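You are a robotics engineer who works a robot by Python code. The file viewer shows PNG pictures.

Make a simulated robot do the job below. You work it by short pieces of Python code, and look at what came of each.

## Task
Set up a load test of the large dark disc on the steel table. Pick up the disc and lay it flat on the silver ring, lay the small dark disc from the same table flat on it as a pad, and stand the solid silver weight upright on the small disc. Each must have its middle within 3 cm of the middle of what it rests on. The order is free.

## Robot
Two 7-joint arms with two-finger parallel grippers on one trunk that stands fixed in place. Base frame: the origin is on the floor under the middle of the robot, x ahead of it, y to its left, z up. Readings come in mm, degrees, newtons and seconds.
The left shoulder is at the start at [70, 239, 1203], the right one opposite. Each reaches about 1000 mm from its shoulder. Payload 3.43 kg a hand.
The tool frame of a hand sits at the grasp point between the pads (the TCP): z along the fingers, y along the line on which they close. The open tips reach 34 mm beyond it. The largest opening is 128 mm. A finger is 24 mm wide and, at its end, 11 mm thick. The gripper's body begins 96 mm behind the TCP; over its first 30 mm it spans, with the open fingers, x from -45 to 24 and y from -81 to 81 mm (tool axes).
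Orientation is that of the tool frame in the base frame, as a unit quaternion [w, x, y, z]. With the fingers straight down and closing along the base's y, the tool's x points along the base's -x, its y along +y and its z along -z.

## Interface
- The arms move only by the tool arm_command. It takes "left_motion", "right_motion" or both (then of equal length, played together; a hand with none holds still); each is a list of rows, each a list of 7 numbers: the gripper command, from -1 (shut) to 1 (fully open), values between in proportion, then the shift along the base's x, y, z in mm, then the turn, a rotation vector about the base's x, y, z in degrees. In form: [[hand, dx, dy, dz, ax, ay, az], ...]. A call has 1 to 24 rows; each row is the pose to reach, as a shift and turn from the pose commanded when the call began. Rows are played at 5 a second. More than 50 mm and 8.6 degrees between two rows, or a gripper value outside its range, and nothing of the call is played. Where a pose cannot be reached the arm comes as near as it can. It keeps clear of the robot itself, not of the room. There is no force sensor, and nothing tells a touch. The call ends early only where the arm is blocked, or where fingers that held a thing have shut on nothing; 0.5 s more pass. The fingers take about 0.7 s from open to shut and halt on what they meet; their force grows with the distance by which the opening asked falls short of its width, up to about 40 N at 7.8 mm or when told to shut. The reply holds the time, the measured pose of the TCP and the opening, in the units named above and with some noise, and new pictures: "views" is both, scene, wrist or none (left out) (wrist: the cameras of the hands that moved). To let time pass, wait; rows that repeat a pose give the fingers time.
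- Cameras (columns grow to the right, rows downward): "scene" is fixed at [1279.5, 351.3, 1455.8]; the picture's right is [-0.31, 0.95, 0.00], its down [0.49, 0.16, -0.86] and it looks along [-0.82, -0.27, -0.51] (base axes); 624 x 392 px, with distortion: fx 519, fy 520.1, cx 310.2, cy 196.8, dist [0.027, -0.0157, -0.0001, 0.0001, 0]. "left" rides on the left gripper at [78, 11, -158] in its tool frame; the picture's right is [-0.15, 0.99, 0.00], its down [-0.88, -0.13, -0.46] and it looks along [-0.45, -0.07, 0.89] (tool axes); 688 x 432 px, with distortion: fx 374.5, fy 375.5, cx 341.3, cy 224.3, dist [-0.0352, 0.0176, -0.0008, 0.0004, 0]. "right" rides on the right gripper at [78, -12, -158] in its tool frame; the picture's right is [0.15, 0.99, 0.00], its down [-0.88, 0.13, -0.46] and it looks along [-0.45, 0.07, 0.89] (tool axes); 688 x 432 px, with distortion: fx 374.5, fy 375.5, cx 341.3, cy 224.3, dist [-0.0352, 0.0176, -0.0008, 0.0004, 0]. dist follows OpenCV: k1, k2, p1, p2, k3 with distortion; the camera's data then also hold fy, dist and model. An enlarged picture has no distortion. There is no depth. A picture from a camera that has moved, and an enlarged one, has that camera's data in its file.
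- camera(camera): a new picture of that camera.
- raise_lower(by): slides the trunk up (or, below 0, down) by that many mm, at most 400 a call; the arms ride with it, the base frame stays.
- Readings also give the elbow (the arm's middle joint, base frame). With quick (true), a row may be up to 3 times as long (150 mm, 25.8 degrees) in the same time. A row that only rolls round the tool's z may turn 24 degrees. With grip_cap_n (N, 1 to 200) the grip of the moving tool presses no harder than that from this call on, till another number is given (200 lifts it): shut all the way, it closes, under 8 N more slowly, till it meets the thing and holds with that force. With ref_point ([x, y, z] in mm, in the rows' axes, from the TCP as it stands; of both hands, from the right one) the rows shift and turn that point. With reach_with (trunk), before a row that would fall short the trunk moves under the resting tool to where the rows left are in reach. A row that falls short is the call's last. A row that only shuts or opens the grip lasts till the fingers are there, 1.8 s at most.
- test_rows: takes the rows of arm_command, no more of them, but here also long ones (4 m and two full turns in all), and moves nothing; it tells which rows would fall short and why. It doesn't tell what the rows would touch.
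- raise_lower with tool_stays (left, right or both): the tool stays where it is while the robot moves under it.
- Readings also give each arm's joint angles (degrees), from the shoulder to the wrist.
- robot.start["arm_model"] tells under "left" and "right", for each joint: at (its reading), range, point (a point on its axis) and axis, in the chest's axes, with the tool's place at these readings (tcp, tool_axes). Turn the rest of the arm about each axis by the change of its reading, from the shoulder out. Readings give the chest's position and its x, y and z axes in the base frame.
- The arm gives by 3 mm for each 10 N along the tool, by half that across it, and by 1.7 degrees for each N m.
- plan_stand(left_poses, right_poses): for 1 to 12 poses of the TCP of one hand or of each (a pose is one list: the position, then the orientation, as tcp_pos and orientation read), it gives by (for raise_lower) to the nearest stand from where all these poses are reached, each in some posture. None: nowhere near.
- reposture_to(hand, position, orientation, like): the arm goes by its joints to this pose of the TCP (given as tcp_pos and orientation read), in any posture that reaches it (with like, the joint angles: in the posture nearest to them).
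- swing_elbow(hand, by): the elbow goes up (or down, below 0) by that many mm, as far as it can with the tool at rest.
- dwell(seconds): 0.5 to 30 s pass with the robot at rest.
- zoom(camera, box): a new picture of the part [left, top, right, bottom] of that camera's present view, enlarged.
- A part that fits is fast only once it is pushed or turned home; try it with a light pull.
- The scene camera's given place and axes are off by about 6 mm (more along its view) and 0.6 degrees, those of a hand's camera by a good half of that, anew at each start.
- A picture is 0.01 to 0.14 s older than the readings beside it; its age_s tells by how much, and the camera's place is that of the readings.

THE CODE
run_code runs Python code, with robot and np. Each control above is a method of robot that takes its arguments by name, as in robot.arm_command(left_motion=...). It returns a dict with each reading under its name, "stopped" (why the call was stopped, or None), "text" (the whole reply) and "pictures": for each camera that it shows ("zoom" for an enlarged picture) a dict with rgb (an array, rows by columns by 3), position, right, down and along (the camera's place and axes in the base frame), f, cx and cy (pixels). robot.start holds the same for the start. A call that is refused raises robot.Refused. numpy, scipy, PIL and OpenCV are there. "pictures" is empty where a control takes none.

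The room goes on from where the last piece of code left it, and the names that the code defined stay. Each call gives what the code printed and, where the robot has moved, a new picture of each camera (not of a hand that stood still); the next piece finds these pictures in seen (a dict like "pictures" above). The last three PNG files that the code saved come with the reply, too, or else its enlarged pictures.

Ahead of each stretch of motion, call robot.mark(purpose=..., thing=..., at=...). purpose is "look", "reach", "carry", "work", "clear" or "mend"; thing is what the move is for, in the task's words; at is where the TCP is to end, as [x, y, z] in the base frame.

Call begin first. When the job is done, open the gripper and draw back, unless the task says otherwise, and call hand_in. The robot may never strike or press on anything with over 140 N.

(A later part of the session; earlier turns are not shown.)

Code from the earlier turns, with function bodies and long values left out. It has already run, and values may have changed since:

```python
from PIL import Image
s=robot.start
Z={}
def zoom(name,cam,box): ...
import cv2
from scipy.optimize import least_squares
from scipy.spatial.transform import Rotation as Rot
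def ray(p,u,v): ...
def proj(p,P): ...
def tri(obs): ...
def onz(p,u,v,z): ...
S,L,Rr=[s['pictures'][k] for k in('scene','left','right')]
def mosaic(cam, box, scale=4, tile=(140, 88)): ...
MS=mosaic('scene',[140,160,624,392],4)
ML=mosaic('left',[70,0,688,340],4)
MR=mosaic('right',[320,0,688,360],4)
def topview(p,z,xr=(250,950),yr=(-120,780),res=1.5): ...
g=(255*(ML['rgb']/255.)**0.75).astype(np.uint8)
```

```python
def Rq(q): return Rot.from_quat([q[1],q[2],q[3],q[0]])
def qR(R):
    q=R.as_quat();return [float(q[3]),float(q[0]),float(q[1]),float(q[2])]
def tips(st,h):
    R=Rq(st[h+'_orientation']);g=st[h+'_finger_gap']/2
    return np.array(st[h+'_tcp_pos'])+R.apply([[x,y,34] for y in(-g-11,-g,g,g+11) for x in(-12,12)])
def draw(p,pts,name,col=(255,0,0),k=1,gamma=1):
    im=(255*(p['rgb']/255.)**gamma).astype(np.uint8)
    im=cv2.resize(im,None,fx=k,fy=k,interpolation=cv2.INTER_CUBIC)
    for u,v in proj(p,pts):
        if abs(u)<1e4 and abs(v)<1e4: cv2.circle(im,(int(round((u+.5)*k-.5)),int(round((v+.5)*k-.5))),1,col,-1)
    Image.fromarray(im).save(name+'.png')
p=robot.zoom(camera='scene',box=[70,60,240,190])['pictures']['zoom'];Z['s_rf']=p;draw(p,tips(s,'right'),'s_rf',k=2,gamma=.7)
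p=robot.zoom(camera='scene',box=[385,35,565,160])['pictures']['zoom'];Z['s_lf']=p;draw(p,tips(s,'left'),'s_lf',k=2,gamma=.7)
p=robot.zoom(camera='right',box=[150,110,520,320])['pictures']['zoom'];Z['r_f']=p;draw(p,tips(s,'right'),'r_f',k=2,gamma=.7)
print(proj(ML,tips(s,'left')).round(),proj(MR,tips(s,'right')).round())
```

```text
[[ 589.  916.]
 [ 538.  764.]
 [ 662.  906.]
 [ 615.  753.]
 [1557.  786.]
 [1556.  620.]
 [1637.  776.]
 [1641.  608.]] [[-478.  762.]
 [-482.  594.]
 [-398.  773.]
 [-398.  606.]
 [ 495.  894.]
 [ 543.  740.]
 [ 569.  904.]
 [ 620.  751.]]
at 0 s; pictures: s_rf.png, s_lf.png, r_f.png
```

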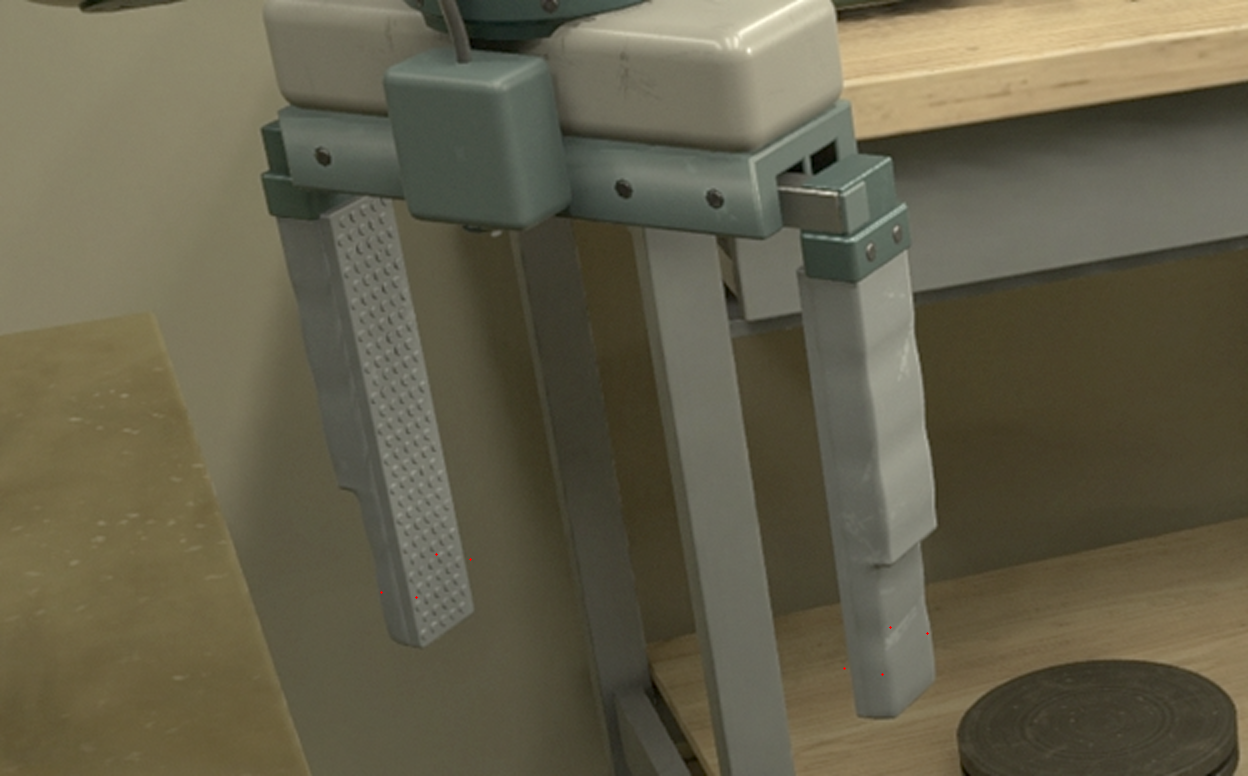

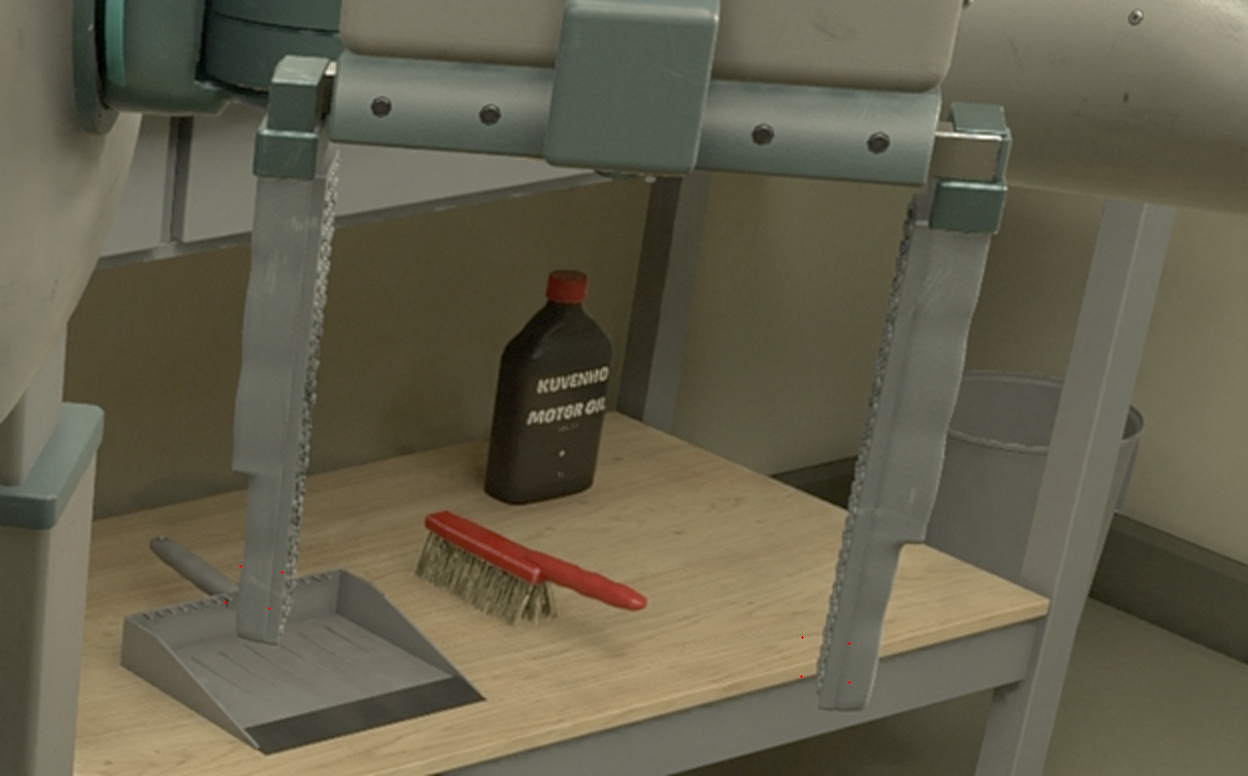

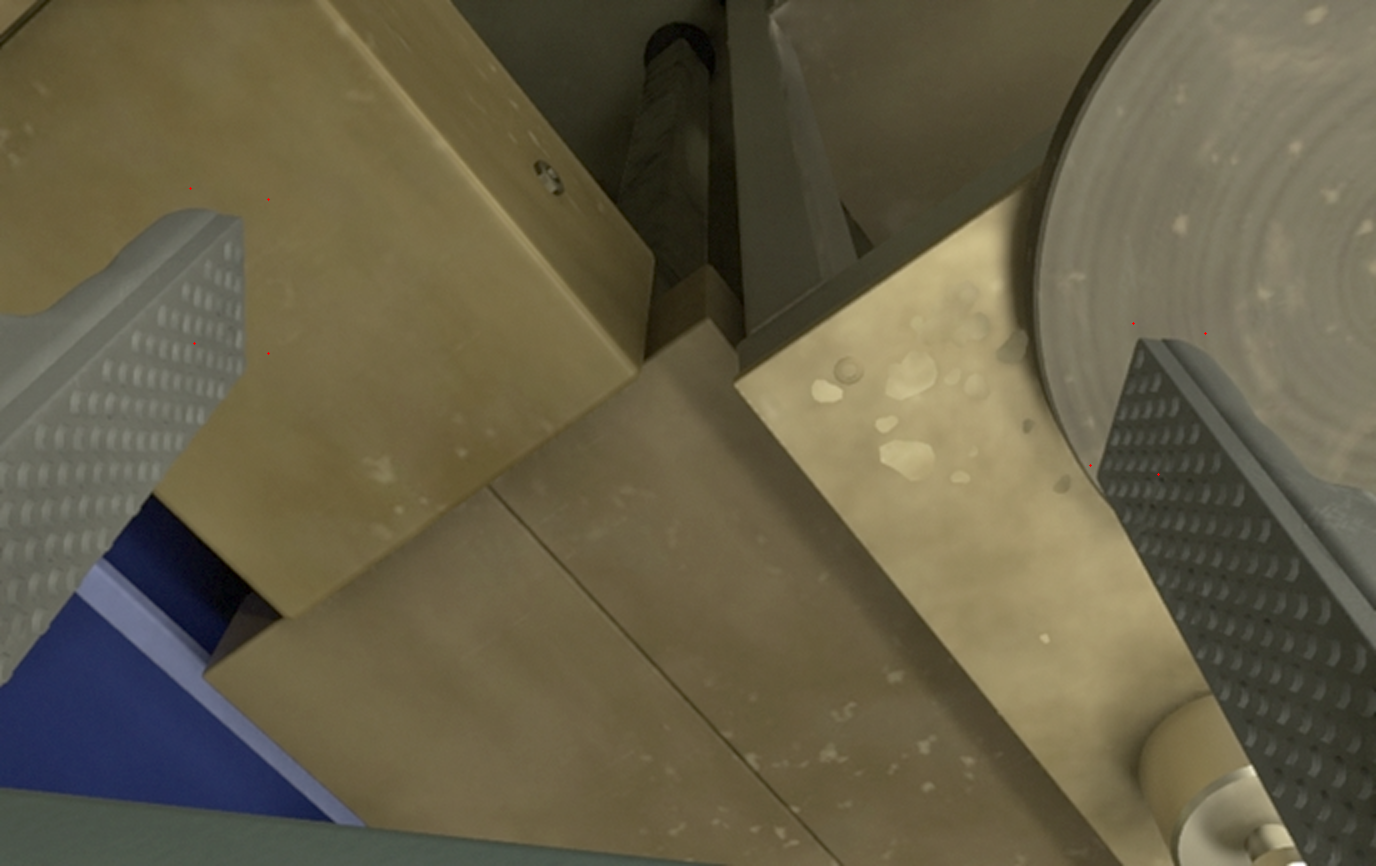

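```python
for k in Z: Z[k]['cam']={'s':'scene','l':'left','r':'right'}[k[0]]
S['cam']='scene';L['cam']='left';Rr['cam']='right'
def corr(p,c):
    # c: 6 params in camera frame
    B=np.stack([p['right'],p['down'],p['along']],1)
    U,_,Vt=np.linalg.svd(B);B=U@Vt
    B2=B@Rot.from_rotvec(np.radians(c[3:])).as_matrix()
    q=dict(p);q.update(position=np.array(p['position'])+B@c[:3],right=B2[:,0],down=B2[:,1],along=B2[:,2]);return q
F=[('t',[(MS,762,360),(ML,439,699),(MR,1251,108)]),
('t',[(MS,173,545),(MR,233,792)]),('t',[(MS,91,544),(MR,110,805)]),('t',[(MS,152,553),(MR,210,814)]),
('t',[(MS,186,576),(MR,274,850)]),('t',[(MS,225,614),(MR,355,908)]),('t',[(MS,251,735),(MR,447,1083)]),('t',[(MS,300,628),(MR,466,915)]),
('t',[(MS,1838,624),(ML,1944,629)]),
(None,[(MS,1908,869),(ML,1924,773)]),
('b',[(MS,484,360),(MR,719,357),(ML,147,969)]),('b',[(MS,493,375),(MR,741,406),(ML,184,992)]),('b',[(MS,651,538),(MR,1013,790),(ML,513,1260)]),
('b',[(MS,541,584),(MR,841,904)]),('b',[(MS,522,477),(MR,806,681)]),('b',[(MS,402,444),(MR,594,633)]),('b',[(MS,772,451),(MR,1249,550)]),('b',[(MS,709,580),(MR,1093,860)]),
('s',[(MS,947,728),(ML,987,1233),(MR,1354,1018)]),('s',[(MS,888,663),(ML,893,1185),(MR,1306,927)]),('s',[(MS,921,648),(ML,916,1155),(MR,1361,895)]),
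('s',[(MS,1027,615),(ML,1001,1072)]),('s',[(MS,1067,667),(ML,1069,1121)])]
h=lambda u,v:((u+.5)/2-.5,(v+.5)/2-.5)
T=[(Z['s_rf'],s,'right',-1,-1,h(420,647)),(Z['s_rf'],s,'right',1,-1,h(473,610)),(Z['s_rf'],s,'right',-1,1,h(857,716)),
(Z['s_lf'],s,'left',-1,-1,h(276,642)),(Z['s_lf'],s,'left',-1,1,h(820,709)),
(Z['r_f'],s,'right',1,-1,h(242,217)),(Z['r_f'],s,'right',-1,-1,h(244,372)),(MR,s,'right',1,1,(550,758)),(MR,s,'right',-1,1,(503,910)),
(ML,s,'left',1,-1,(607,753)),(ML,s,'left',-1,-1,(653,900)),(ML,s,'left',1,1,(1534,624)),(ML,s,'left',-1,1,(1535,781))]
cams=['scene','left','right']
def bundle(F,T,planes):
    X0=np.array([tri(o)[0] for _,o in F]);npn=len(planes);pn=list(planes)
    def res(x):
        C={c:x[6*i:6*i+6] for i,c in enumerate(cams)};zz=dict(zip(pn,x[18:18+npn]));e=x[18+npn:21+npn];X=x[21+npn:].reshape(-1,3)
        r=[C['scene']/[4,4,7,.4,.4,.4],C['left']/[2.5,2.5,4,.25,.25,.25],C['right']/[2.5,2.5,4,.25,.25,.25],(e-[11.7,.7,34])/[.5,.6,.7]]
        cache={}
        def cp(p):
            if id(p) not in cache: cache[id(p)]=corr(p,C[p['cam']])
            return cache[id(p)]
        for (pl,o),P in zip(F,X):
            if pl: r.append([(P[2]-zz[pl])/.2])
            for p,u,v in o: r.append((proj(cp(p),P)[0]-[u,v])/(p['f']*.001))
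        for p,st,hd,sx,sy,uv in T:
            P=np.array(st[hd+'_tcp_pos'])+Rq(st[hd+'_orientation']).apply([sx*e[0],sy*(st[hd+'_finger_gap']/2+e[1]),e[2]])
            r.append((proj(cp(p),P)[0]-uv)/(p['f']*(.0013 if p['cam']=='scene' else .003)))
        return np.concatenate(r)
    x0=np.concatenate([np.zeros(18),[planes[k] for k in pn],[12,1,34],X0.ravel()])
    o=least_squares(res,x0);x=o.x;sd=np.sqrt(np.diag(np.linalg.inv(o.jac.T@o.jac)))
    print('chi2',2*o.cost,len(o.fun)-len(x),'max',np.abs(o.fun).max(),np.abs(o.fun).argmax())
    print(x[:18].reshape(3,6).round(2),dict(zip(pn,x[18:18+npn].round(1))),sd[18:18+npn].round(1),x[18+npn:21+npn].round(1))
    return {c:x[6*i:6*i+6] for i,c in enumerate(cams)},dict(zip(pn,x[18:18+npn])),x[21+npn:].reshape(-1,3)
np.set_printoptions(suppress=True,linewidth=150)
C,zz,X=bundle(F,T,dict(t=888,b=906,s=903));print(X.round(1))
```

```text
chi2 3121.993543652282 82 max 36.85572848068255 92
[[-2.79  2.9   2.93  0.95  0.01  0.51]
 [ 2.04  9.   -1.85  2.39 -0.02 -0.31]
 [ 4.13  3.76  3.29  1.83 -0.74 -0.01]] {'t': np.float64(893.6), 'b': np.float64(918.5), 's': np.float64(902.9)} [1.  1.  1.1] [11.6  0.8 34.3]
[[531.8 142.9 893.6]
 [725.9 -51.1 893.6]
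 [734.7 -83.5 893.6]
 [733.1 -56.2 893.6]
 [741.1 -36.8 893.6]
 [755.3 -11.  893.6]
 [807.9  28.5 893.6]
 [752.9  20.3 893.6]
 [571.8 582.1 893.5]
 [639.8 609.2 839.2]
 [598.2  35.2 917.6]
 [607.5  43.4 917.6]
 [693.  134.3 921. ]
 [724.8 108.3 918.3]
 [668.1  78.4 918.4]
 [663.9  23.9 918.4]
 [622.6 169.7 918.3]
 [703.4 167.7 918.2]
 [741.3 271.1 902.8]
 [716.6 243.8 902.9]
 [705.5 253.7 902.9]
 [674.6 287.8 903. ]
 [696.5 306.7 902.9]]
at 0 s; pictures: none, as the robot has not moved
```

```python
F[12]=('b',[(MS,651,538),(MR,1013,790)])
C,zz,X=bundle(F,T,dict(t=888,b=906,s=903));print(X.round(1))
print(proj(corr(ML,C['left']),X[10:18]).round())
```

```text
chi2 20.094711336840277 80 max 1.538117907564938 3
[[ 0.12 -2.17  3.23  0.62 -0.2   0.48]
 [ 2.19  0.87 -5.04  0.04 -0.01 -0.18]
 [ 1.38 -2.33  4.03  0.12 -0.09  0.33]] {'t': np.float64(898.8), 'b': np.float64(920.8), 's': np.float64(912.9)} [1.  1.  1.1] [11.7  0.9 34. ]
[[538.8 142.5 898.8]
 [730.4 -48.6 898.8]
 [739.  -80.8 898.8]
 [737.6 -53.7 898.8]
 [745.6 -34.3 898.8]
 [760.   -8.5 898.8]
 [813.3  31.4 898.8]
 [757.9  22.7 898.8]
 [580.  580.  898.8]
 [649.1 605.4 850. ]
 [603.8  34.9 920.7]
 [613.1  43.1 920.8]
 [693.1 142.6 920.8]
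 [730.2 111.5 920.8]
 [673.   80.7 920.7]
 [668.6  25.9 920.8]
 [627.5 172.  920.7]
 [708.8 171.2 920.8]
 [747.6 271.2 912.9]
 [722.7 243.6 912.9]
 [711.6 253.4 912.9]
 [683.  287.3 912.9]
 [705.3 306.2 912.9]]
[[ 147.  969.]
 [ 184.  992.]
 [ 572. 1163.]
 [ 516. 1260.]
 [ 370. 1135.]
 [ 204. 1143.]
 [ 601.  981.]
 [ 669. 1191.]]
at 0 s; pictures: none, as the robot has not moved
```

```python
def cc(p,cam=None): return corr(p,C[cam or p['cam']])
mS,mL,mR=cc(MS),cc(ML),cc(MR)
def circ(c,r,z,n=120):
    a=np.linspace(0,2*np.pi,n,endpoint=False);return np.stack([c[0]+r*np.cos(a),c[1]+r*np.sin(a),np.full(n,z)],1)
def fitc(obs,z=None,z0=920):
    def res(x):
        zq=z if z is not None else x[3]
        return [np.linalg.norm(onz(p,u,v,zq)[:2]-x[:2])-x[2] for p,pts in obs for u,v in pts]
    P=np.array([onz(p,u,v,z or z0) for p,pts in obs for u,v in pts]);m=P.mean(0)
    o=least_squares(res,[m[0],m[1],40]+([] if z is not None else [z0]));return o.x.round(1),np.abs(o.fun).max().round(2)
print('big',fitc([(mR,[(1020,169),(1373,510),(910,1037),(440,700),(1260,810)]),(mS,[(580,323),(846,490),(298,510),(560,677)]),(mL,[(69,1020),(360,801),(763,1130)])],z=920))
print('small',fitc([(mS,[(985,590),(1139,700),(860,680),(1010,792)]),(mL,[(863,1160),(1005,1039),(1156,1160)]),(mR,[(1252,990),(1380,1091)])],z=912))
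print('ring',fitc([(mS,[(858,300),(950,251),(1051,311),(960,359)]),(mL,[(484,545),(628,408),(809,590),(668,727)])]))
print('ring bottom',fitc([(mS,[(960,407),(900,394),(1020,393)]),(mL,[(655,392),(824,560),(770,440)])],z=899))
print('knob top',fitc([(mS,[(335,718),(376,694),(409,718),(372,744)]),(mR,[(683,1380),(722,1344)])],z0=975))
print('w bottom',fitc([(mS,[(300,880),(333,922),(435,920),(475,855)]),(mR,[(549,1225),(625,1145),(575,1172)])],z=899))
print('w top',fitc([(mS,[(291,800),(380,855),(470,785),(440,835),(320,843)]),(mR,[(584,1305),(668,1222),(610,1255)])],z0=955))
E=np.array([onz(p,u,v,899) for p,u,v in[(mR,110,805),(mR,430,586),(mR,1043,168),(mR,1281,1),(mL,757,1),(mL,326,780),(mS,91,544),(mS,725,347),(mS,1290,175),(mS,1677,57)]]);print(E.round(1))
m=E.mean(0)[:2];t=np.linalg.svd(E[:,:2]-m)[2][0];t=t*np.sign(t[1]);n=np.array([t[1],-t[0]]);print(m,t,n,np.degrees(np.arctan2(n[1],n[0])),((E[:,:2]-m)@n).round(1))
print('stack',fitc([(mS,[(1294,200),(1500,97),(1914,300),(1720,415),(1450,355)]),(mL,[(1114,40),(1200,385),(1620,616),(2340,5),(2100,385)])],z0=960))
```

```text
big (array([667.6, 100.6, 109.6]), np.float64(0.52))
small (array([720.8, 283.8,  49.7]), np.float64(0.57))
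ring (array([505.8, 222.6,  42.9, 924.8]), np.float64(0.32))
ring bottom (array([505.5, 222.9,  42.6]), np.float64(0.34))
knob top (array([851.9, 103.6,  11.3, 967.2]), np.float64(0.54))
w bottom (array([851.9, 103.5,  28.2]), np.float64(1.16))
w top (array([851.4, 104. ,  29.2, 937.2]), np.float64(0.61))
[[738.7 -80.8 899. ]
 [668.1 -10.1 899. ]
 [556.6 102.2 899. ]
 [519.  138.8 899. ]
 [379.  278.5 899. ]
 [558.7  99.8 899. ]
 [740.3 -80.1 899. ]
 [534.6 124.  899. ]
 [301.6 359.  899. ]
 [102.2 559.9 899. ]]
[509.88179839 149.1043893 ] [-0.70555225  0.70865791] [0.70865791 0.70555225] 44.874176392995885 [-0.1 -0.2 -0.  -0.8 -1.5 -0.2  1.6 -0.2  0.5  0.9]
stack (array([416.5, 487.9, 127.5, 956.4]), np.float64(2.1))
at 0 s; pictures: none, as the robot has not moved
```

```python
def zs(name,cam,box,pts=None,k=2,gamma=.6):
    p=robot.zoom(camera=cam,box=box)['pictures']['zoom'];p['cam']=cam;Z[name]=p
    q=cc(p);draw(q,pts if pts is not None else np.zeros((0,3)),name,k=k,gamma=gamma);return q
cb=np.array([667.6,100.6]);cr=np.array([505.7,222.7]);cs=np.array([720.8,283.8]);cw=np.array([851.7,103.7])
zs('a','scene',[205,150,315,210])
zs('b','scene',[240,290,360,350],np.vstack([circ(cb,110,920),circ(cb,110,907),circ(cb,110,899)]))
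zs('c','right',[400,30,600,190],np.vstack([circ(cb,110,920),circ(cb,110,907),circ(cb,110,899)]))
```

```text
at 0 s; pictures: a.png, b.png, c.png
```

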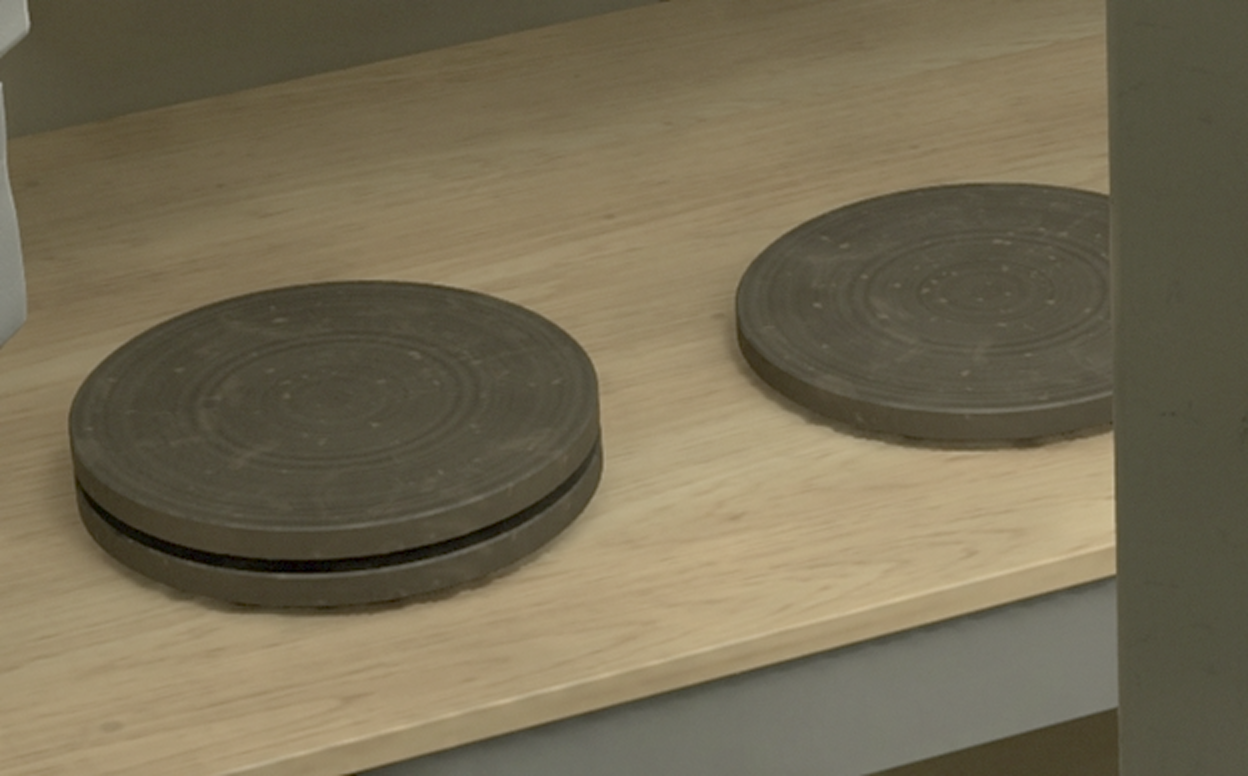

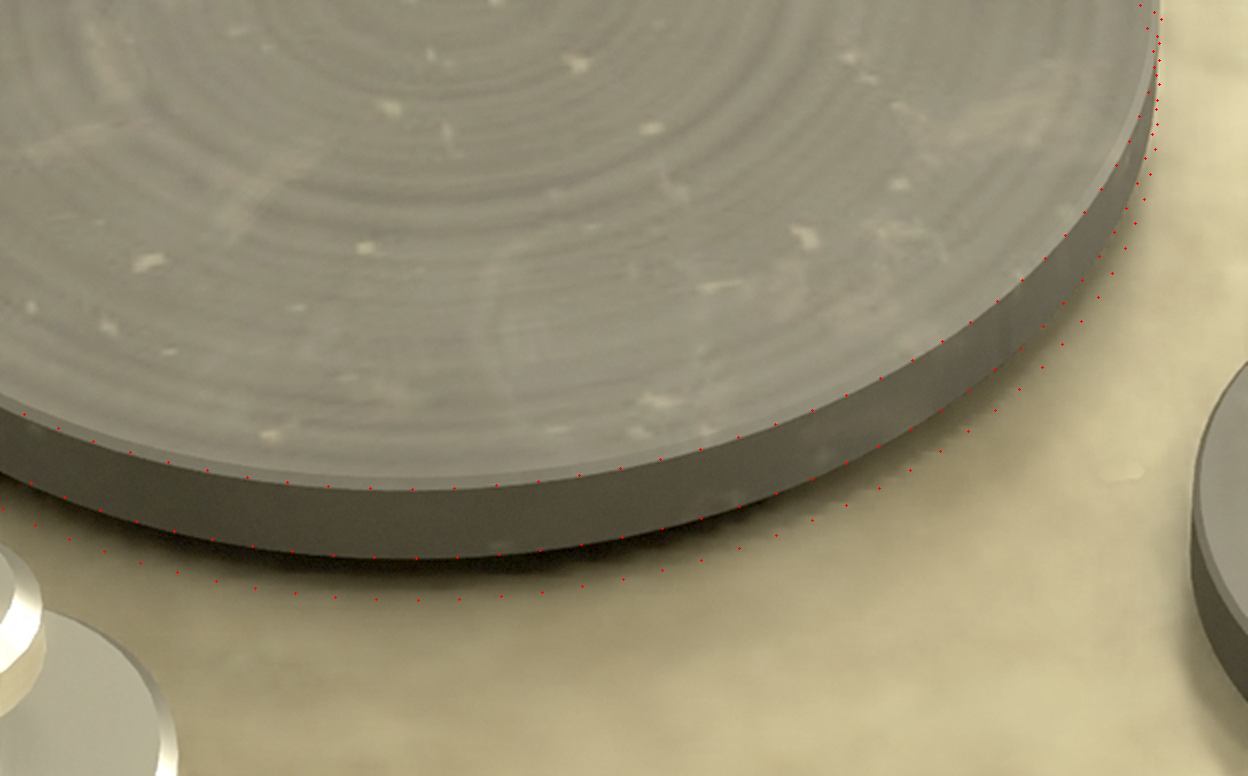

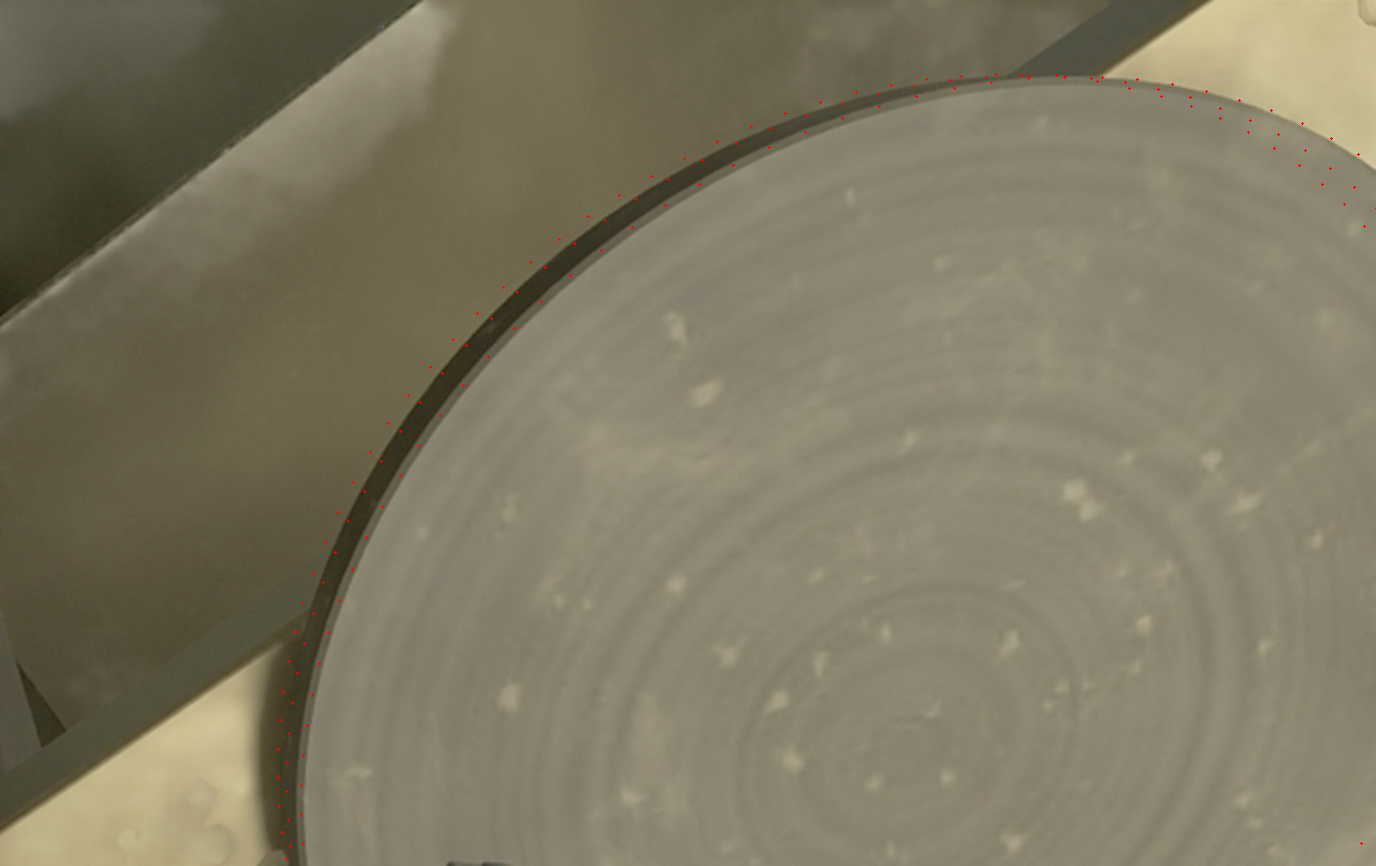

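```python
from scipy.spatial.transform import Slerp
cS,cR,cL=cc(S),cc(Rr),cc(L)
def nt(P): P=np.atleast_2d(P);return np.c_[(P[:,:2]-m)@n,(P[:,:2]-m)@t,P[:,2]].round(0)
for nm,a,b in[('corner',(145,320),(321,198)),('plate c',(103,254),(175,84)),('plate hole',(65,256),(115,106.5)),('plate hole2',(62,237.5),(57,47))]:
    P=tri([(cS,*a),(cR,*b)]);print(nm,P,nt(P[0]))
n3=np.array([*n,0]);t3=np.array([*t,0]);ez=np.array([0,0,1.])
AM=s['arm_model']
def fk(hd,q,st):
    M=AM[hd];R=np.eye(3);p=np.zeros(3);pts=[]
    for i in range(7):
        a=np.array(M['axis'][i]);c=np.array(M['point'][i]);Ri=Rot.from_rotvec(a/np.linalg.norm(a)*np.radians(q[i]-M['at'][i])).as_matrix()
        pts.append(R@c+p);p=R@(c-Ri@c)+p;R=R@Ri
    Cx=np.array(st['chest axes']).T;c0=np.array(st['chest position'])
    return Cx@(R@np.array(M['tcp'])+p)+c0,Cx@R@np.array(M['tool_axes']).T,np.array(pts)@Cx.T+c0
print(fk('right',s['right_joint angles'],s))
def ikpath(hd,q,st,poses):
    q=np.array(q,float);rg=np.array(AM[hd]['range']);out=[]
    for P,R in poses:
        q0=np.clip(q,rg[:,0]+.01,rg[:,1]-.01)
        def res(x):
            p,Rm,_=fk(hd,x,st);return np.r_[p-P,np.degrees((Rot.from_matrix(Rm)*R.inv()).as_rotvec())*4,(x-q0)*.05]
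        o=least_squares(res,q0,bounds=(rg[:,0],rg[:,1]));q=o.x;out.append((q.copy(),np.abs(o.fun[:6]).max(),fk(hd,q,st)[2]))
    return out
def side(yaw,pitch=0):
    z=np.array([np.cos(np.radians(yaw)),np.sin(np.radians(yaw)),0]);x=np.cross(ez,z)
    return Rot.from_rotvec(-x*np.radians(pitch))*Rot.from_matrix(np.stack([x,ez,z],1))   # pitch>0: tips up
cmd={hd:[np.array(s[hd+'_tcp_pos']),Rq(s[hd+'_orientation']),1.0] for hd in('left','right')}
def rows(hd,poses):
    P0,R0,_=cmd[hd]
    return [[float(g),*map(float,P-P0),*map(float,np.degrees((R*R0.inv()).as_rotvec()))] for P,R,g in poses]
def gap2g(w): return w/64.-1
def ease(N,a=.6):
    u=np.arange(1,N+1)/N;return (1-a)*u+a*(3*u*u-2*u**3)
def line(A,B,N,a=.6,bulge=np.zeros(3)):
    sl=Slerp([0,1],Rot.concatenate([A[1],B[1]]))
    return [(A[0]+(B[0]-A[0])*u+4*u*(1-u)*np.array(bulge),sl(min(u,1)),A[2]+(B[2]-A[2])*u) for u in ease(N,a)]
pre=(np.r_[cb,914]-n3*175,side(44.9),gap2g(56))
path=line(cmd['right'],pre,16)
print(robot.test_rows(right_motion=rows('right',path))['text'])
allp=path+line(pre,(np.r_[cb,914]-n3*116,side(44.9),0),3)+line((np.r_[cb,914]-n3*116,side(44.9),0),(np.r_[cr,945]-n3*116,side(44.9),0),6)
for q,e,pts in ikpath('right',s['right_joint angles'],s,[(P,R) for P,R,g in allp]): print(q.round(),round(e,1),'elbow',pts[3].round(),nt(pts[3]),'wrist',pts[5].round())
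```

```text
corner (array([ 757.4, -109.4,  855.7]), [0.1, 0.1]) [[  -7. -358.  856.]]
plate c (array([ 647. , -269.1,  875.8]), [0.1, 0.1]) [[-198. -393.  876.]]
plate hole (array([ 676.6, -329.7,  879. ]), [0.4, 0.4]) [[-220. -457.  879.]]
plate hole2 (array([ 627.7, -378.6,  878.3]), [0.6, 0.6]) [[-289. -457.  878.]]
(array([ 652.27420599, -103.09581041, 1119.01401513]), array([[-1.00003124,  0.00013551,  0.00350692],
       [ 0.00012439,  1.000001  ,  0.00019456],
       [-0.00350719,  0.00019341, -1.0000322 ]]), array([[  69.83505   , -163.68654   , 1202.98586   ],
       [  69.84986   , -239.88664   , 1202.96206   ],
       [ 188.62847883, -287.99030596, 1212.70191826],
       [ 476.73572523, -371.24677492, 1245.75102976],
       [ 552.13742303, -295.85451637, 1281.64870393],
       [ 651.41653566, -103.10571658, 1355.02170528],
       [ 651.59695289, -103.15002421, 1300.02002859]]))
every row is in reach
[  93.   23.  -73.   85.  -88.  106. -116.] 0.0 elbow [ 475. -379. 1236.] [[-397. -350. 1236.]] wrist [ 650. -111. 1345.]
[  91.   25.  -71.   89.  -89.  102. -113.] 0.0 elbow [ 470. -394. 1223.] [[-411. -357. 1223.]] wrist [ 638. -123. 1335.]
[  89.   28.  -70.   94.  -90.   98. -110.] 0.0 elbow [ 464. -412. 1206.] [[-429. -365. 1206.]] wrist [ 623. -137. 1320.]
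[  86.   31.  -68.   99.  -92.   93. -106.] 0.0 elbow [ 454. -432. 1185.] [[-449. -372. 1185.]] wrist [ 604. -152. 1302.]
[  82.   34.  -66.  105.  -95.   86. -102.] 0.0 elbow [ 441. -452. 1161.] [[-472. -377. 1161.]] wrist [ 583. -168. 1278.]
[ 77.  36. -64. 110. -99.  80. -97.] 0.0 elbow [ 426. -471. 1135.] [[-497. -380. 1135.]] wrist [ 560. -183. 1249.]
[  71.   39.  -63.  116. -105.   72.  -93.] 0.0 elbow [ 407. -488. 1105.] [[-522. -379. 1105.]] wrist [ 536. -196. 1216.]
[  65.   41.  -61.  120. -112.   65.  -88.] 0.0 elbow [ 385. -502. 1073.] [[-547. -373. 1073.]] wrist [ 512. -206. 1180.]
[  58.   43.  -59.  124. -121.   58.  -84.] 0.0 elbow [ 361. -510. 1039.] [[-571. -362. 1039.]] wrist [ 487. -213. 1140.]
[  49.   43.  -56.  127. -130.   52.  -79.] 0.0 elbow [ 333. -513. 1001.] [[-592. -344. 1001.]] wrist [ 464. -217. 1100.]
[  40.   42.  -53.  129. -140.   46.  -76.] 0.0 elbow [ 302. -508.  960.] [[-611. -319.  960.]] wrist [ 442. -217. 1060.]
[  32.   40.  -49.  129. -149.   40.  -74.] 0.0 elbow [ 268. -497.  921.] [[-627. -287.  921.]] wrist [ 423. -214. 1021.]
[  24.   37.  -46.  128. -156.   34.  -73.] 0.0 elbow [ 233. -481.  887.] [[-641. -251.  887.]] wrist [ 407. -208.  986.]
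[  17.   34.  -43.  127. -161.   29.  -73.] 0.0 elbow [ 202. -463.  860.] [[-650. -216.  860.]] wrist [ 394. -202.  956.]
[  12.   31.  -40.  125. -164.   24.  -74.] 0.0 elbow [ 174. -444.  840.] [[-657. -184.  840.]] wrist [ 383. -195.  932.]
[   9.   29.  -38.  124. -164.   21.  -77.] 0.0 elbow [ 153. -427.  825.] [[-660. -157.  825.]] wrist [ 376. -189.  914.]
[  10.   27.  -39.  122. -164.   21.  -78.] 0.0 elbow [ 166. -415.  822.] [[-642. -157.  822.]] wrist [ 388. -177.  914.]
[  13.   24.  -40.  119. -164.   22.  -78.] 0.0 elbow [ 184. -397.  819.] [[-616. -157.  819.]] wrist [ 406. -160.  914.]
[  15.   22.  -41.  117. -164.   22.  -78.] 0.0 elbow [ 196. -384.  818.] [[-599. -156.  818.]] wrist [ 418. -148.  914.]
[  12.   20.  -39.  119. -164.   24.  -82.] 0.0 elbow [ 179. -364.  806.] [[-597. -130.  806.]] wrist [ 400. -134.  917.]
[   7.   15.  -38.  123. -164.   28.  -88.] 0.0 elbow [ 148. -329.  790.] [[-594.  -83.  790.]] wrist [ 371. -113.  923.]
[   1.    8.  -36.  126. -164.   33.  -96.] 0.0 elbow [ 106. -281.  777.] [[-589.  -20.  777.]] wrist [337. -87. 930.]
[  -5.    1.  -36.  129. -164.   36. -105.] 0.0 elbow [  59. -229.  774.] [[-587.   50.  774.]] wrist [303. -61. 936.]
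[ -11.   -5.  -36.  131. -164.   37. -113.] 0.0 elbow [  16. -186.  780.] [[-586.  111.  780.]] wrist [274. -39. 942.]
[ -15.   -8.  -37.  131. -164.   38. -118.] 0.0 elbow [ -11. -161.  789.] [[-588.  148.  789.]] wrist [256. -26. 945.]
at 0 s; pictures: scene
```

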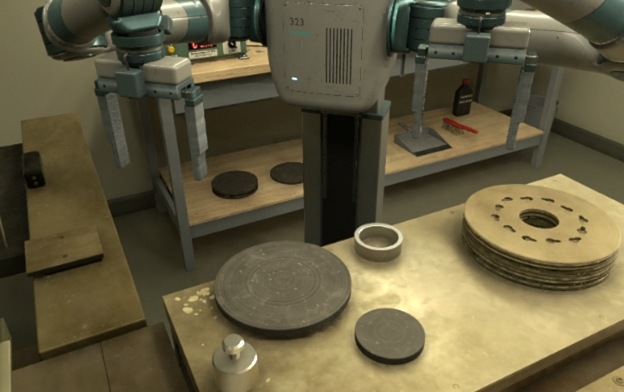

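```python
G=(np.r_[cb,914]-n3*116,side(44.9),0)
for yaw in(45,55,65,75):
    R=side(yaw);Pl=(np.r_[cr,945]-R.apply([0,0,116]),R,0)
    allp=path+line(pre,G,2)+line(G,Pl,6)
    r=robot.test_rows(right_motion=rows('right',allp));print(yaw,r['text'],[k for k in r])
    for q,e,pts in ikpath('right',s['right_joint angles'],s,[(P,R) for P,R,g in allp])[-3:]: print(q.round(),round(e,1),'elbow',pts[3].round(),nt(pts[3]),'wrist',pts[5].round())
    print(robot.plan_stand(right_poses=[[*map(float,P),*qR(R)] for P,R,_ in(pre,G,Pl)])['text'])
```

```text
45 right hand would fall short: row 24 (row 24: the arm would meet the robot's body; short by 10.0 mm and 0.0 degrees; another posture of the arm reaches the last pose; with reach_with the robot looks for a place from which the rows are in reach) ['stopped', 'text', 'right hand would fall short', 'pictures']
[  -5.    1.  -36.  129. -164.   36. -105.] 0.0 elbow [  60. -230.  774.] [[-587.   49.  774.]] wrist [303. -61. 936.]
[ -11.   -4.  -36.  131. -164.   37. -113.] 0.0 elbow [  17. -187.  780.] [[-587.  109.  780.]] wrist [275. -40. 942.]
[ -14.   -8.  -37.  131. -164.   38. -118.] 0.0 elbow [ -10. -162.  788.] [[-588.  147.  788.]] wrist [257. -26. 945.]
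by: 0.0
55 every row is in reach ['stopped', 'text', 'every row is in reach', 'pictures']
[   7.   15.  -44.  127. -164.   31.  -88.] 0.0 elbow [ 146. -328.  789.] [[-594.  -82.  789.]] wrist [336. -90. 936.]
[   5.   12.  -45.  129. -164.   33.  -91.] 0.0 elbow [ 131. -309.  783.] [[-592.  -58.  783.]] wrist [316. -75. 942.]
[   4.   11.  -46.  130. -164.   35.  -93.] 0.0 elbow [ 120. -297.  780.] [[-591.  -41.  780.]] wrist [304. -66. 945.]
by: 0.0
65 every row is in reach ['stopped', 'text', 'every row is in reach', 'pictures']
[  18.   24.  -52.  124. -159.   24.  -80.] 0.0 elbow [ 215. -393.  829.] [[-591. -176.  829.]] wrist [ 373. -114.  936.]
[  20.   24.  -55.  126. -158.   24.  -80.] 0.0 elbow [ 222. -390.  830.] [[-584. -179.  830.]] wrist [ 363. -103.  942.]
[  20.   24.  -56.  126. -157.   25.  -81.] 0.0 elbow [ 227. -387.  831.] [[-579. -181.  831.]] wrist [357. -96. 945.]
by: 0.0
75 every row is in reach ['stopped', 'text', 'every row is in reach', 'pictures']
[  30.   31.  -61.  120. -149.   14.  -79.] 0.0 elbow [ 273. -435.  878.] [[-580. -247.  878.]] wrist [ 412. -132.  936.]
[  35.   32.  -67.  120. -146.   12.  -79.] 0.0 elbow [ 298. -438.  898.] [[-565. -267.  898.]] wrist [ 414. -124.  942.]
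[  38.   32.  -71.  120. -144.   10.  -79.] 0.0 elbow [ 315. -439.  911.] [[-553. -279.  911.]] wrist [ 415. -117.  945.]
by: 0.0
at 0 s; pictures: scene
```

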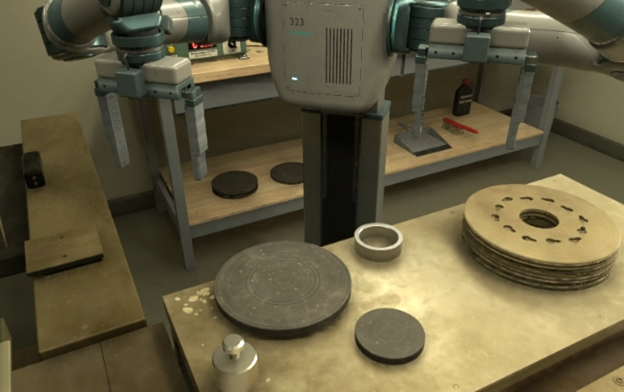

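```python
def bench_clear(pts):
    seg=np.vstack([np.linspace(pts[3],pts[5],10),np.linspace(pts[1],pts[3],10)]);c=nt(seg)
    return np.hypot(np.maximum(c[:,1]+358,0),np.maximum(c[:,2]-860,0)).min()
print('box',nt(onz(cS,35,187,856)),nt(onz(cS,75,113,856)),nt(onz(cS,22,120,856)))
def var(yb,tb,zb,N=16):
    pp=line(cmd['right'],pre,N,bulge=t3*tb+ez*zb)
    return [(P,Rot.from_rotvec([0,0,np.radians(yb)*4*u*(1-u)])*R,g) for (P,R,g),u in zip(pp,ease(N))]
for yb in(0,-15,15):
  for tb,zb in((0,0),(30,0),(0,40),(30,40),(50,20)):
    o=ikpath('right',s['right_joint angles'],s,[(P,R) for P,R,g in var(yb,tb,zb)])
    print(yb,tb,zb,round(min(bench_clear(p) for q,e,p in o)),o[-1][0].round(),round(max(e for q,e,p in o),1))
```

```text
box [[-584. -498.  856.]] [[-1059.  -364.   856.]] [[-1072.  -515.   856.]]
0 0 0 94 [   9.   29.  -38.  124. -164.   21.  -77.] 0.0
0 30 0 93 [   9.   29.  -38.  124. -164.   21.  -77.] 0.0
0 0 40 94 [   9.   29.  -38.  124. -164.   21.  -77.] 0.0
0 30 40 93 [   9.   29.  -38.  124. -164.   21.  -77.] 0.0
0 50 20 92 [   9.   29.  -38.  124. -164.   21.  -77.] 0.0
-15 0 0 103 [   9.   29.  -38.  124. -164.   21.  -77.] 0.1
-15 30 0 104 [   8.   28.  -38.  124. -163.   21.  -78.] 0.1
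-15 0 40 92 [   9.   29.  -38.  124. -164.   21.  -77.] 0.0
-15 30 40 103 [   9.   29.  -38.  124. -164.   21.  -78.] 0.1
-15 50 20 106 [   8.   28.  -37.  124. -163.   21.  -79.] 0.1
15 0 0 95 [   5.   25.  -33.  124. -152.   23.  -93.] 0.0
15 30 0 93 [   6.   25.  -34.  124. -154.   22.  -90.] 0.0
15 0 40 98 [   6.   25.  -33.  124. -153.   23.  -91.] 0.0
15 30 40 94 [   6.   26.  -34.  124. -155.   22.  -88.] 0.0
15 50 20 93 [   7.   26.  -35.  124. -156.   22.  -87.] 0.0
at 0 s; pictures: none, as the robot has not moved
```

```python
def worst(P,R,dz=0):
    W=P-R.apply([0,0,236]);Sh=np.array([70,-240,1203.+dz]);a,b=429.6,338.0
    d=np.linalg.norm(W-Sh);u=(W-Sh)/d;x=(a*a-b*b+d*d)/(2*d);r=np.sqrt(a*a-x*x)
    e1=np.cross(u,ez);e1/=np.linalg.norm(e1);e2=np.cross(u,e1)
    an=np.linspace(0,2*np.pi,180);E=Sh+u*x+r*(np.outer(np.cos(an),e1)+np.outer(np.sin(an),e2));c=nt(E)
    dd=np.hypot(np.maximum(c[:,1]+358,0),np.maximum(c[:,2]-858,0));return round(dd.min()),c[dd.argmin()]
for P,R,g in path[8:]+[G,(np.r_[cr,945]-side(63).apply([0,0,116]),side(63),0)]: print(worst(P,R),worst(P,R,60))
```

```text
(97, array([-526., -284.,  921.])) (136, array([-551., -259.,  951.]))
(94, array([-569., -284.,  916.])) (134, array([-594., -266.,  956.]))
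(94, array([-603., -284.,  916.])) (136, array([-623., -260.,  952.]))
(96, array([-627., -294.,  929.])) (138, array([-643., -264.,  959.]))
(96, array([-640., -285.,  921.])) (139, array([-652., -264.,  961.]))
(97, array([-644., -287.,  924.])) (140, array([-652., -268.,  965.]))
(97, array([-641., -293.,  930.])) (139, array([-650., -267.,  963.]))
(96, array([-640., -287.,  923.])) (139, array([-644., -268.,  964.]))
(93, array([-580., -291.,  923.])) (134, array([-588., -266.,  956.]))
(97, array([-533., -283.,  919.])) (136, array([-553., -261.,  953.]))
at 0 s; pictures: none, as the robot has not moved
```

```python
e=np.array(s['right_elbow']);d=e-cS['position'];d/=np.linalg.norm(d);a=np.cross(d,ez);a/=np.linalg.norm(a);b=np.cross(d,a)
an=np.linspace(0,6.283,120)
zs('a','scene',[10,0,170,100],np.vstack([e]+[e+r*(np.outer(np.cos(an),a)+np.outer(np.sin(an),b)) for r in(50,70,90)]));
```

```text
at 0 s; pictures: a.png
```

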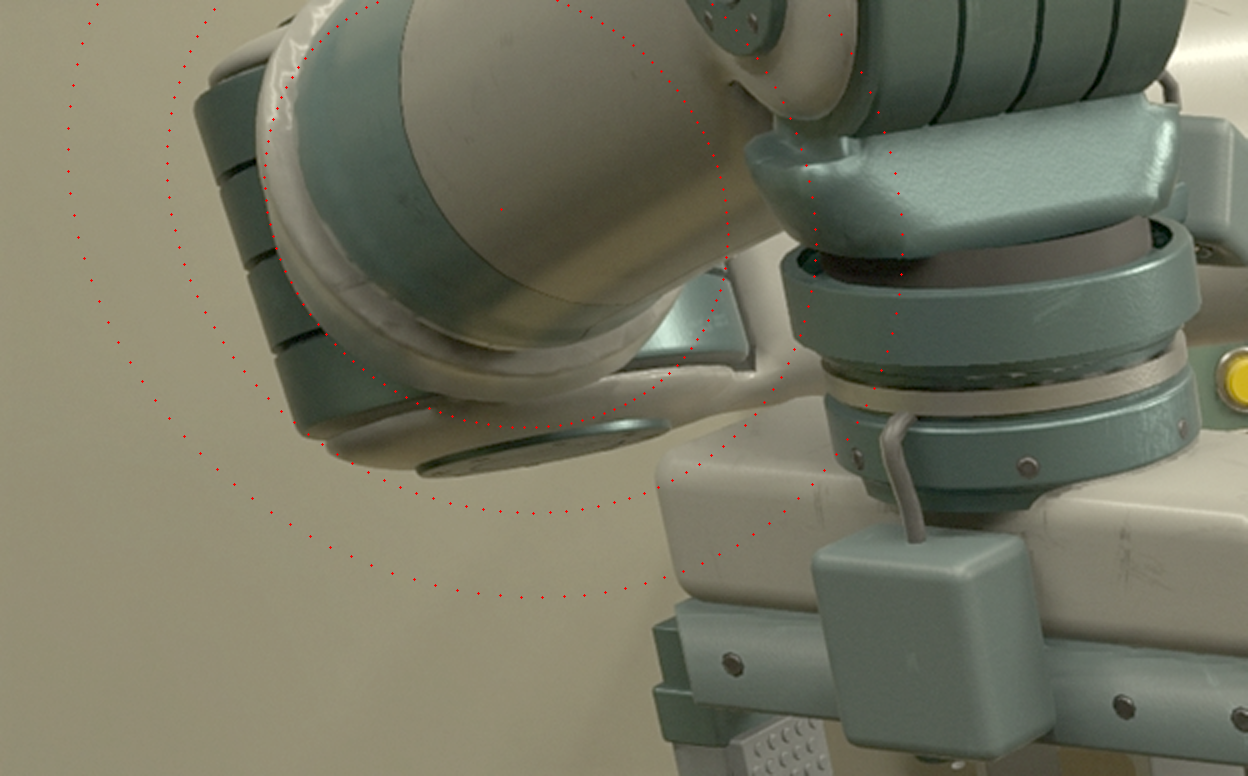

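```python
def go(views='none',**kw):
    extra={k:kw.pop(k) for k in list(kw) if k not in('left','right')}
    r=robot.arm_command(**{hd+'_motion':rows(hd,p) for hd,p in kw.items()},views=views,**extra)
    for hd,p in kw.items():
        cmd[hd]=[np.array(p[-1][0]),p[-1][1],p[-1][2]]
        print(hd,'err',(np.array(r[hd+'_tcp_pos'])-cmd[hd][0]).round(1),np.degrees((Rq(r[hd+'_orientation'])*cmd[hd][1].inv()).as_rotvec()).round(2))
    print(r['stopped']);print(r['text']);return r
robot.mark(purpose='reach',thing='large dark disc',at=[float(x) for x in G[0]])
r1=go(right=var(0,15,10))
```

```text
right err [-1.8 -0.1  1. ] [-0.18 -0.01 -0.41]
None
time_s: 4.7
left_tcp_pos: [497.7, 340.6, 1156.2]
left_orientation: [-0.001, 0.0, 1.0, -0.001]
left_finger_gap: 128.3
left_joint angles: [95.9, 58.0, -65.4, 114.4, 106.3, -115.2, 60.8]
left_elbow: [318.8, 588.4, 1238.8]
right_tcp_pos: [541.8, -23.0, 915.0]
right_orientation: [0.274, 0.273, 0.653, 0.651]
right_finger_gap: 55.2
right_joint angles: [7.9, 28.6, -37.5, 125.2, -164.8, 21.3, -77.0]
right_elbow: [148.6, -428.2, 825.8]
right joints allow a turn about the tool's z of: [160.0, -90.0]
trunk travel left (down, up): [-683.0, 257.0]
chest position: [4.0, 0.2, 1202.6]
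chest axes: [[1.0, 0.0, -0.0029], [0.0, 1.0, -0.0008], [0.0029, 0.0008, 1.0]]
at 5 s; pictures: scene, right
```

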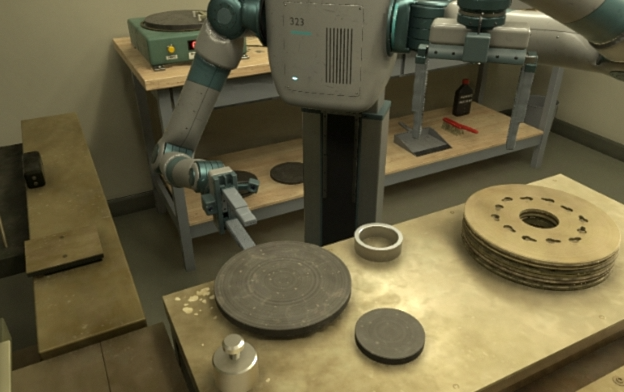

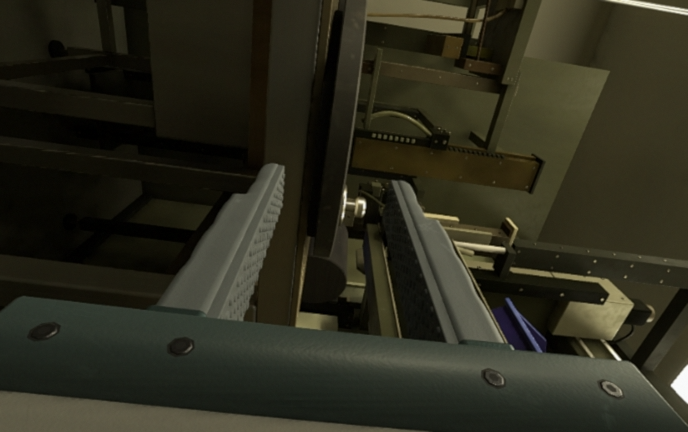

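```python
edge=np.array([[*(m+t*k),899] for k in np.arange(-320,100,5)])
pts=np.vstack([circ(cb,110,921),circ(cb,110,907),edge])
qa=zs('a','right',[230,0,450,140],pts,gamma=.45)
qb=zs('b','right',[220,130,440,310],pts,gamma=.45)
print(qa['position'])
```

```text
[376.20683899 -75.61785367 905.22269907]
at 5 s; pictures: a.png, b.png
```

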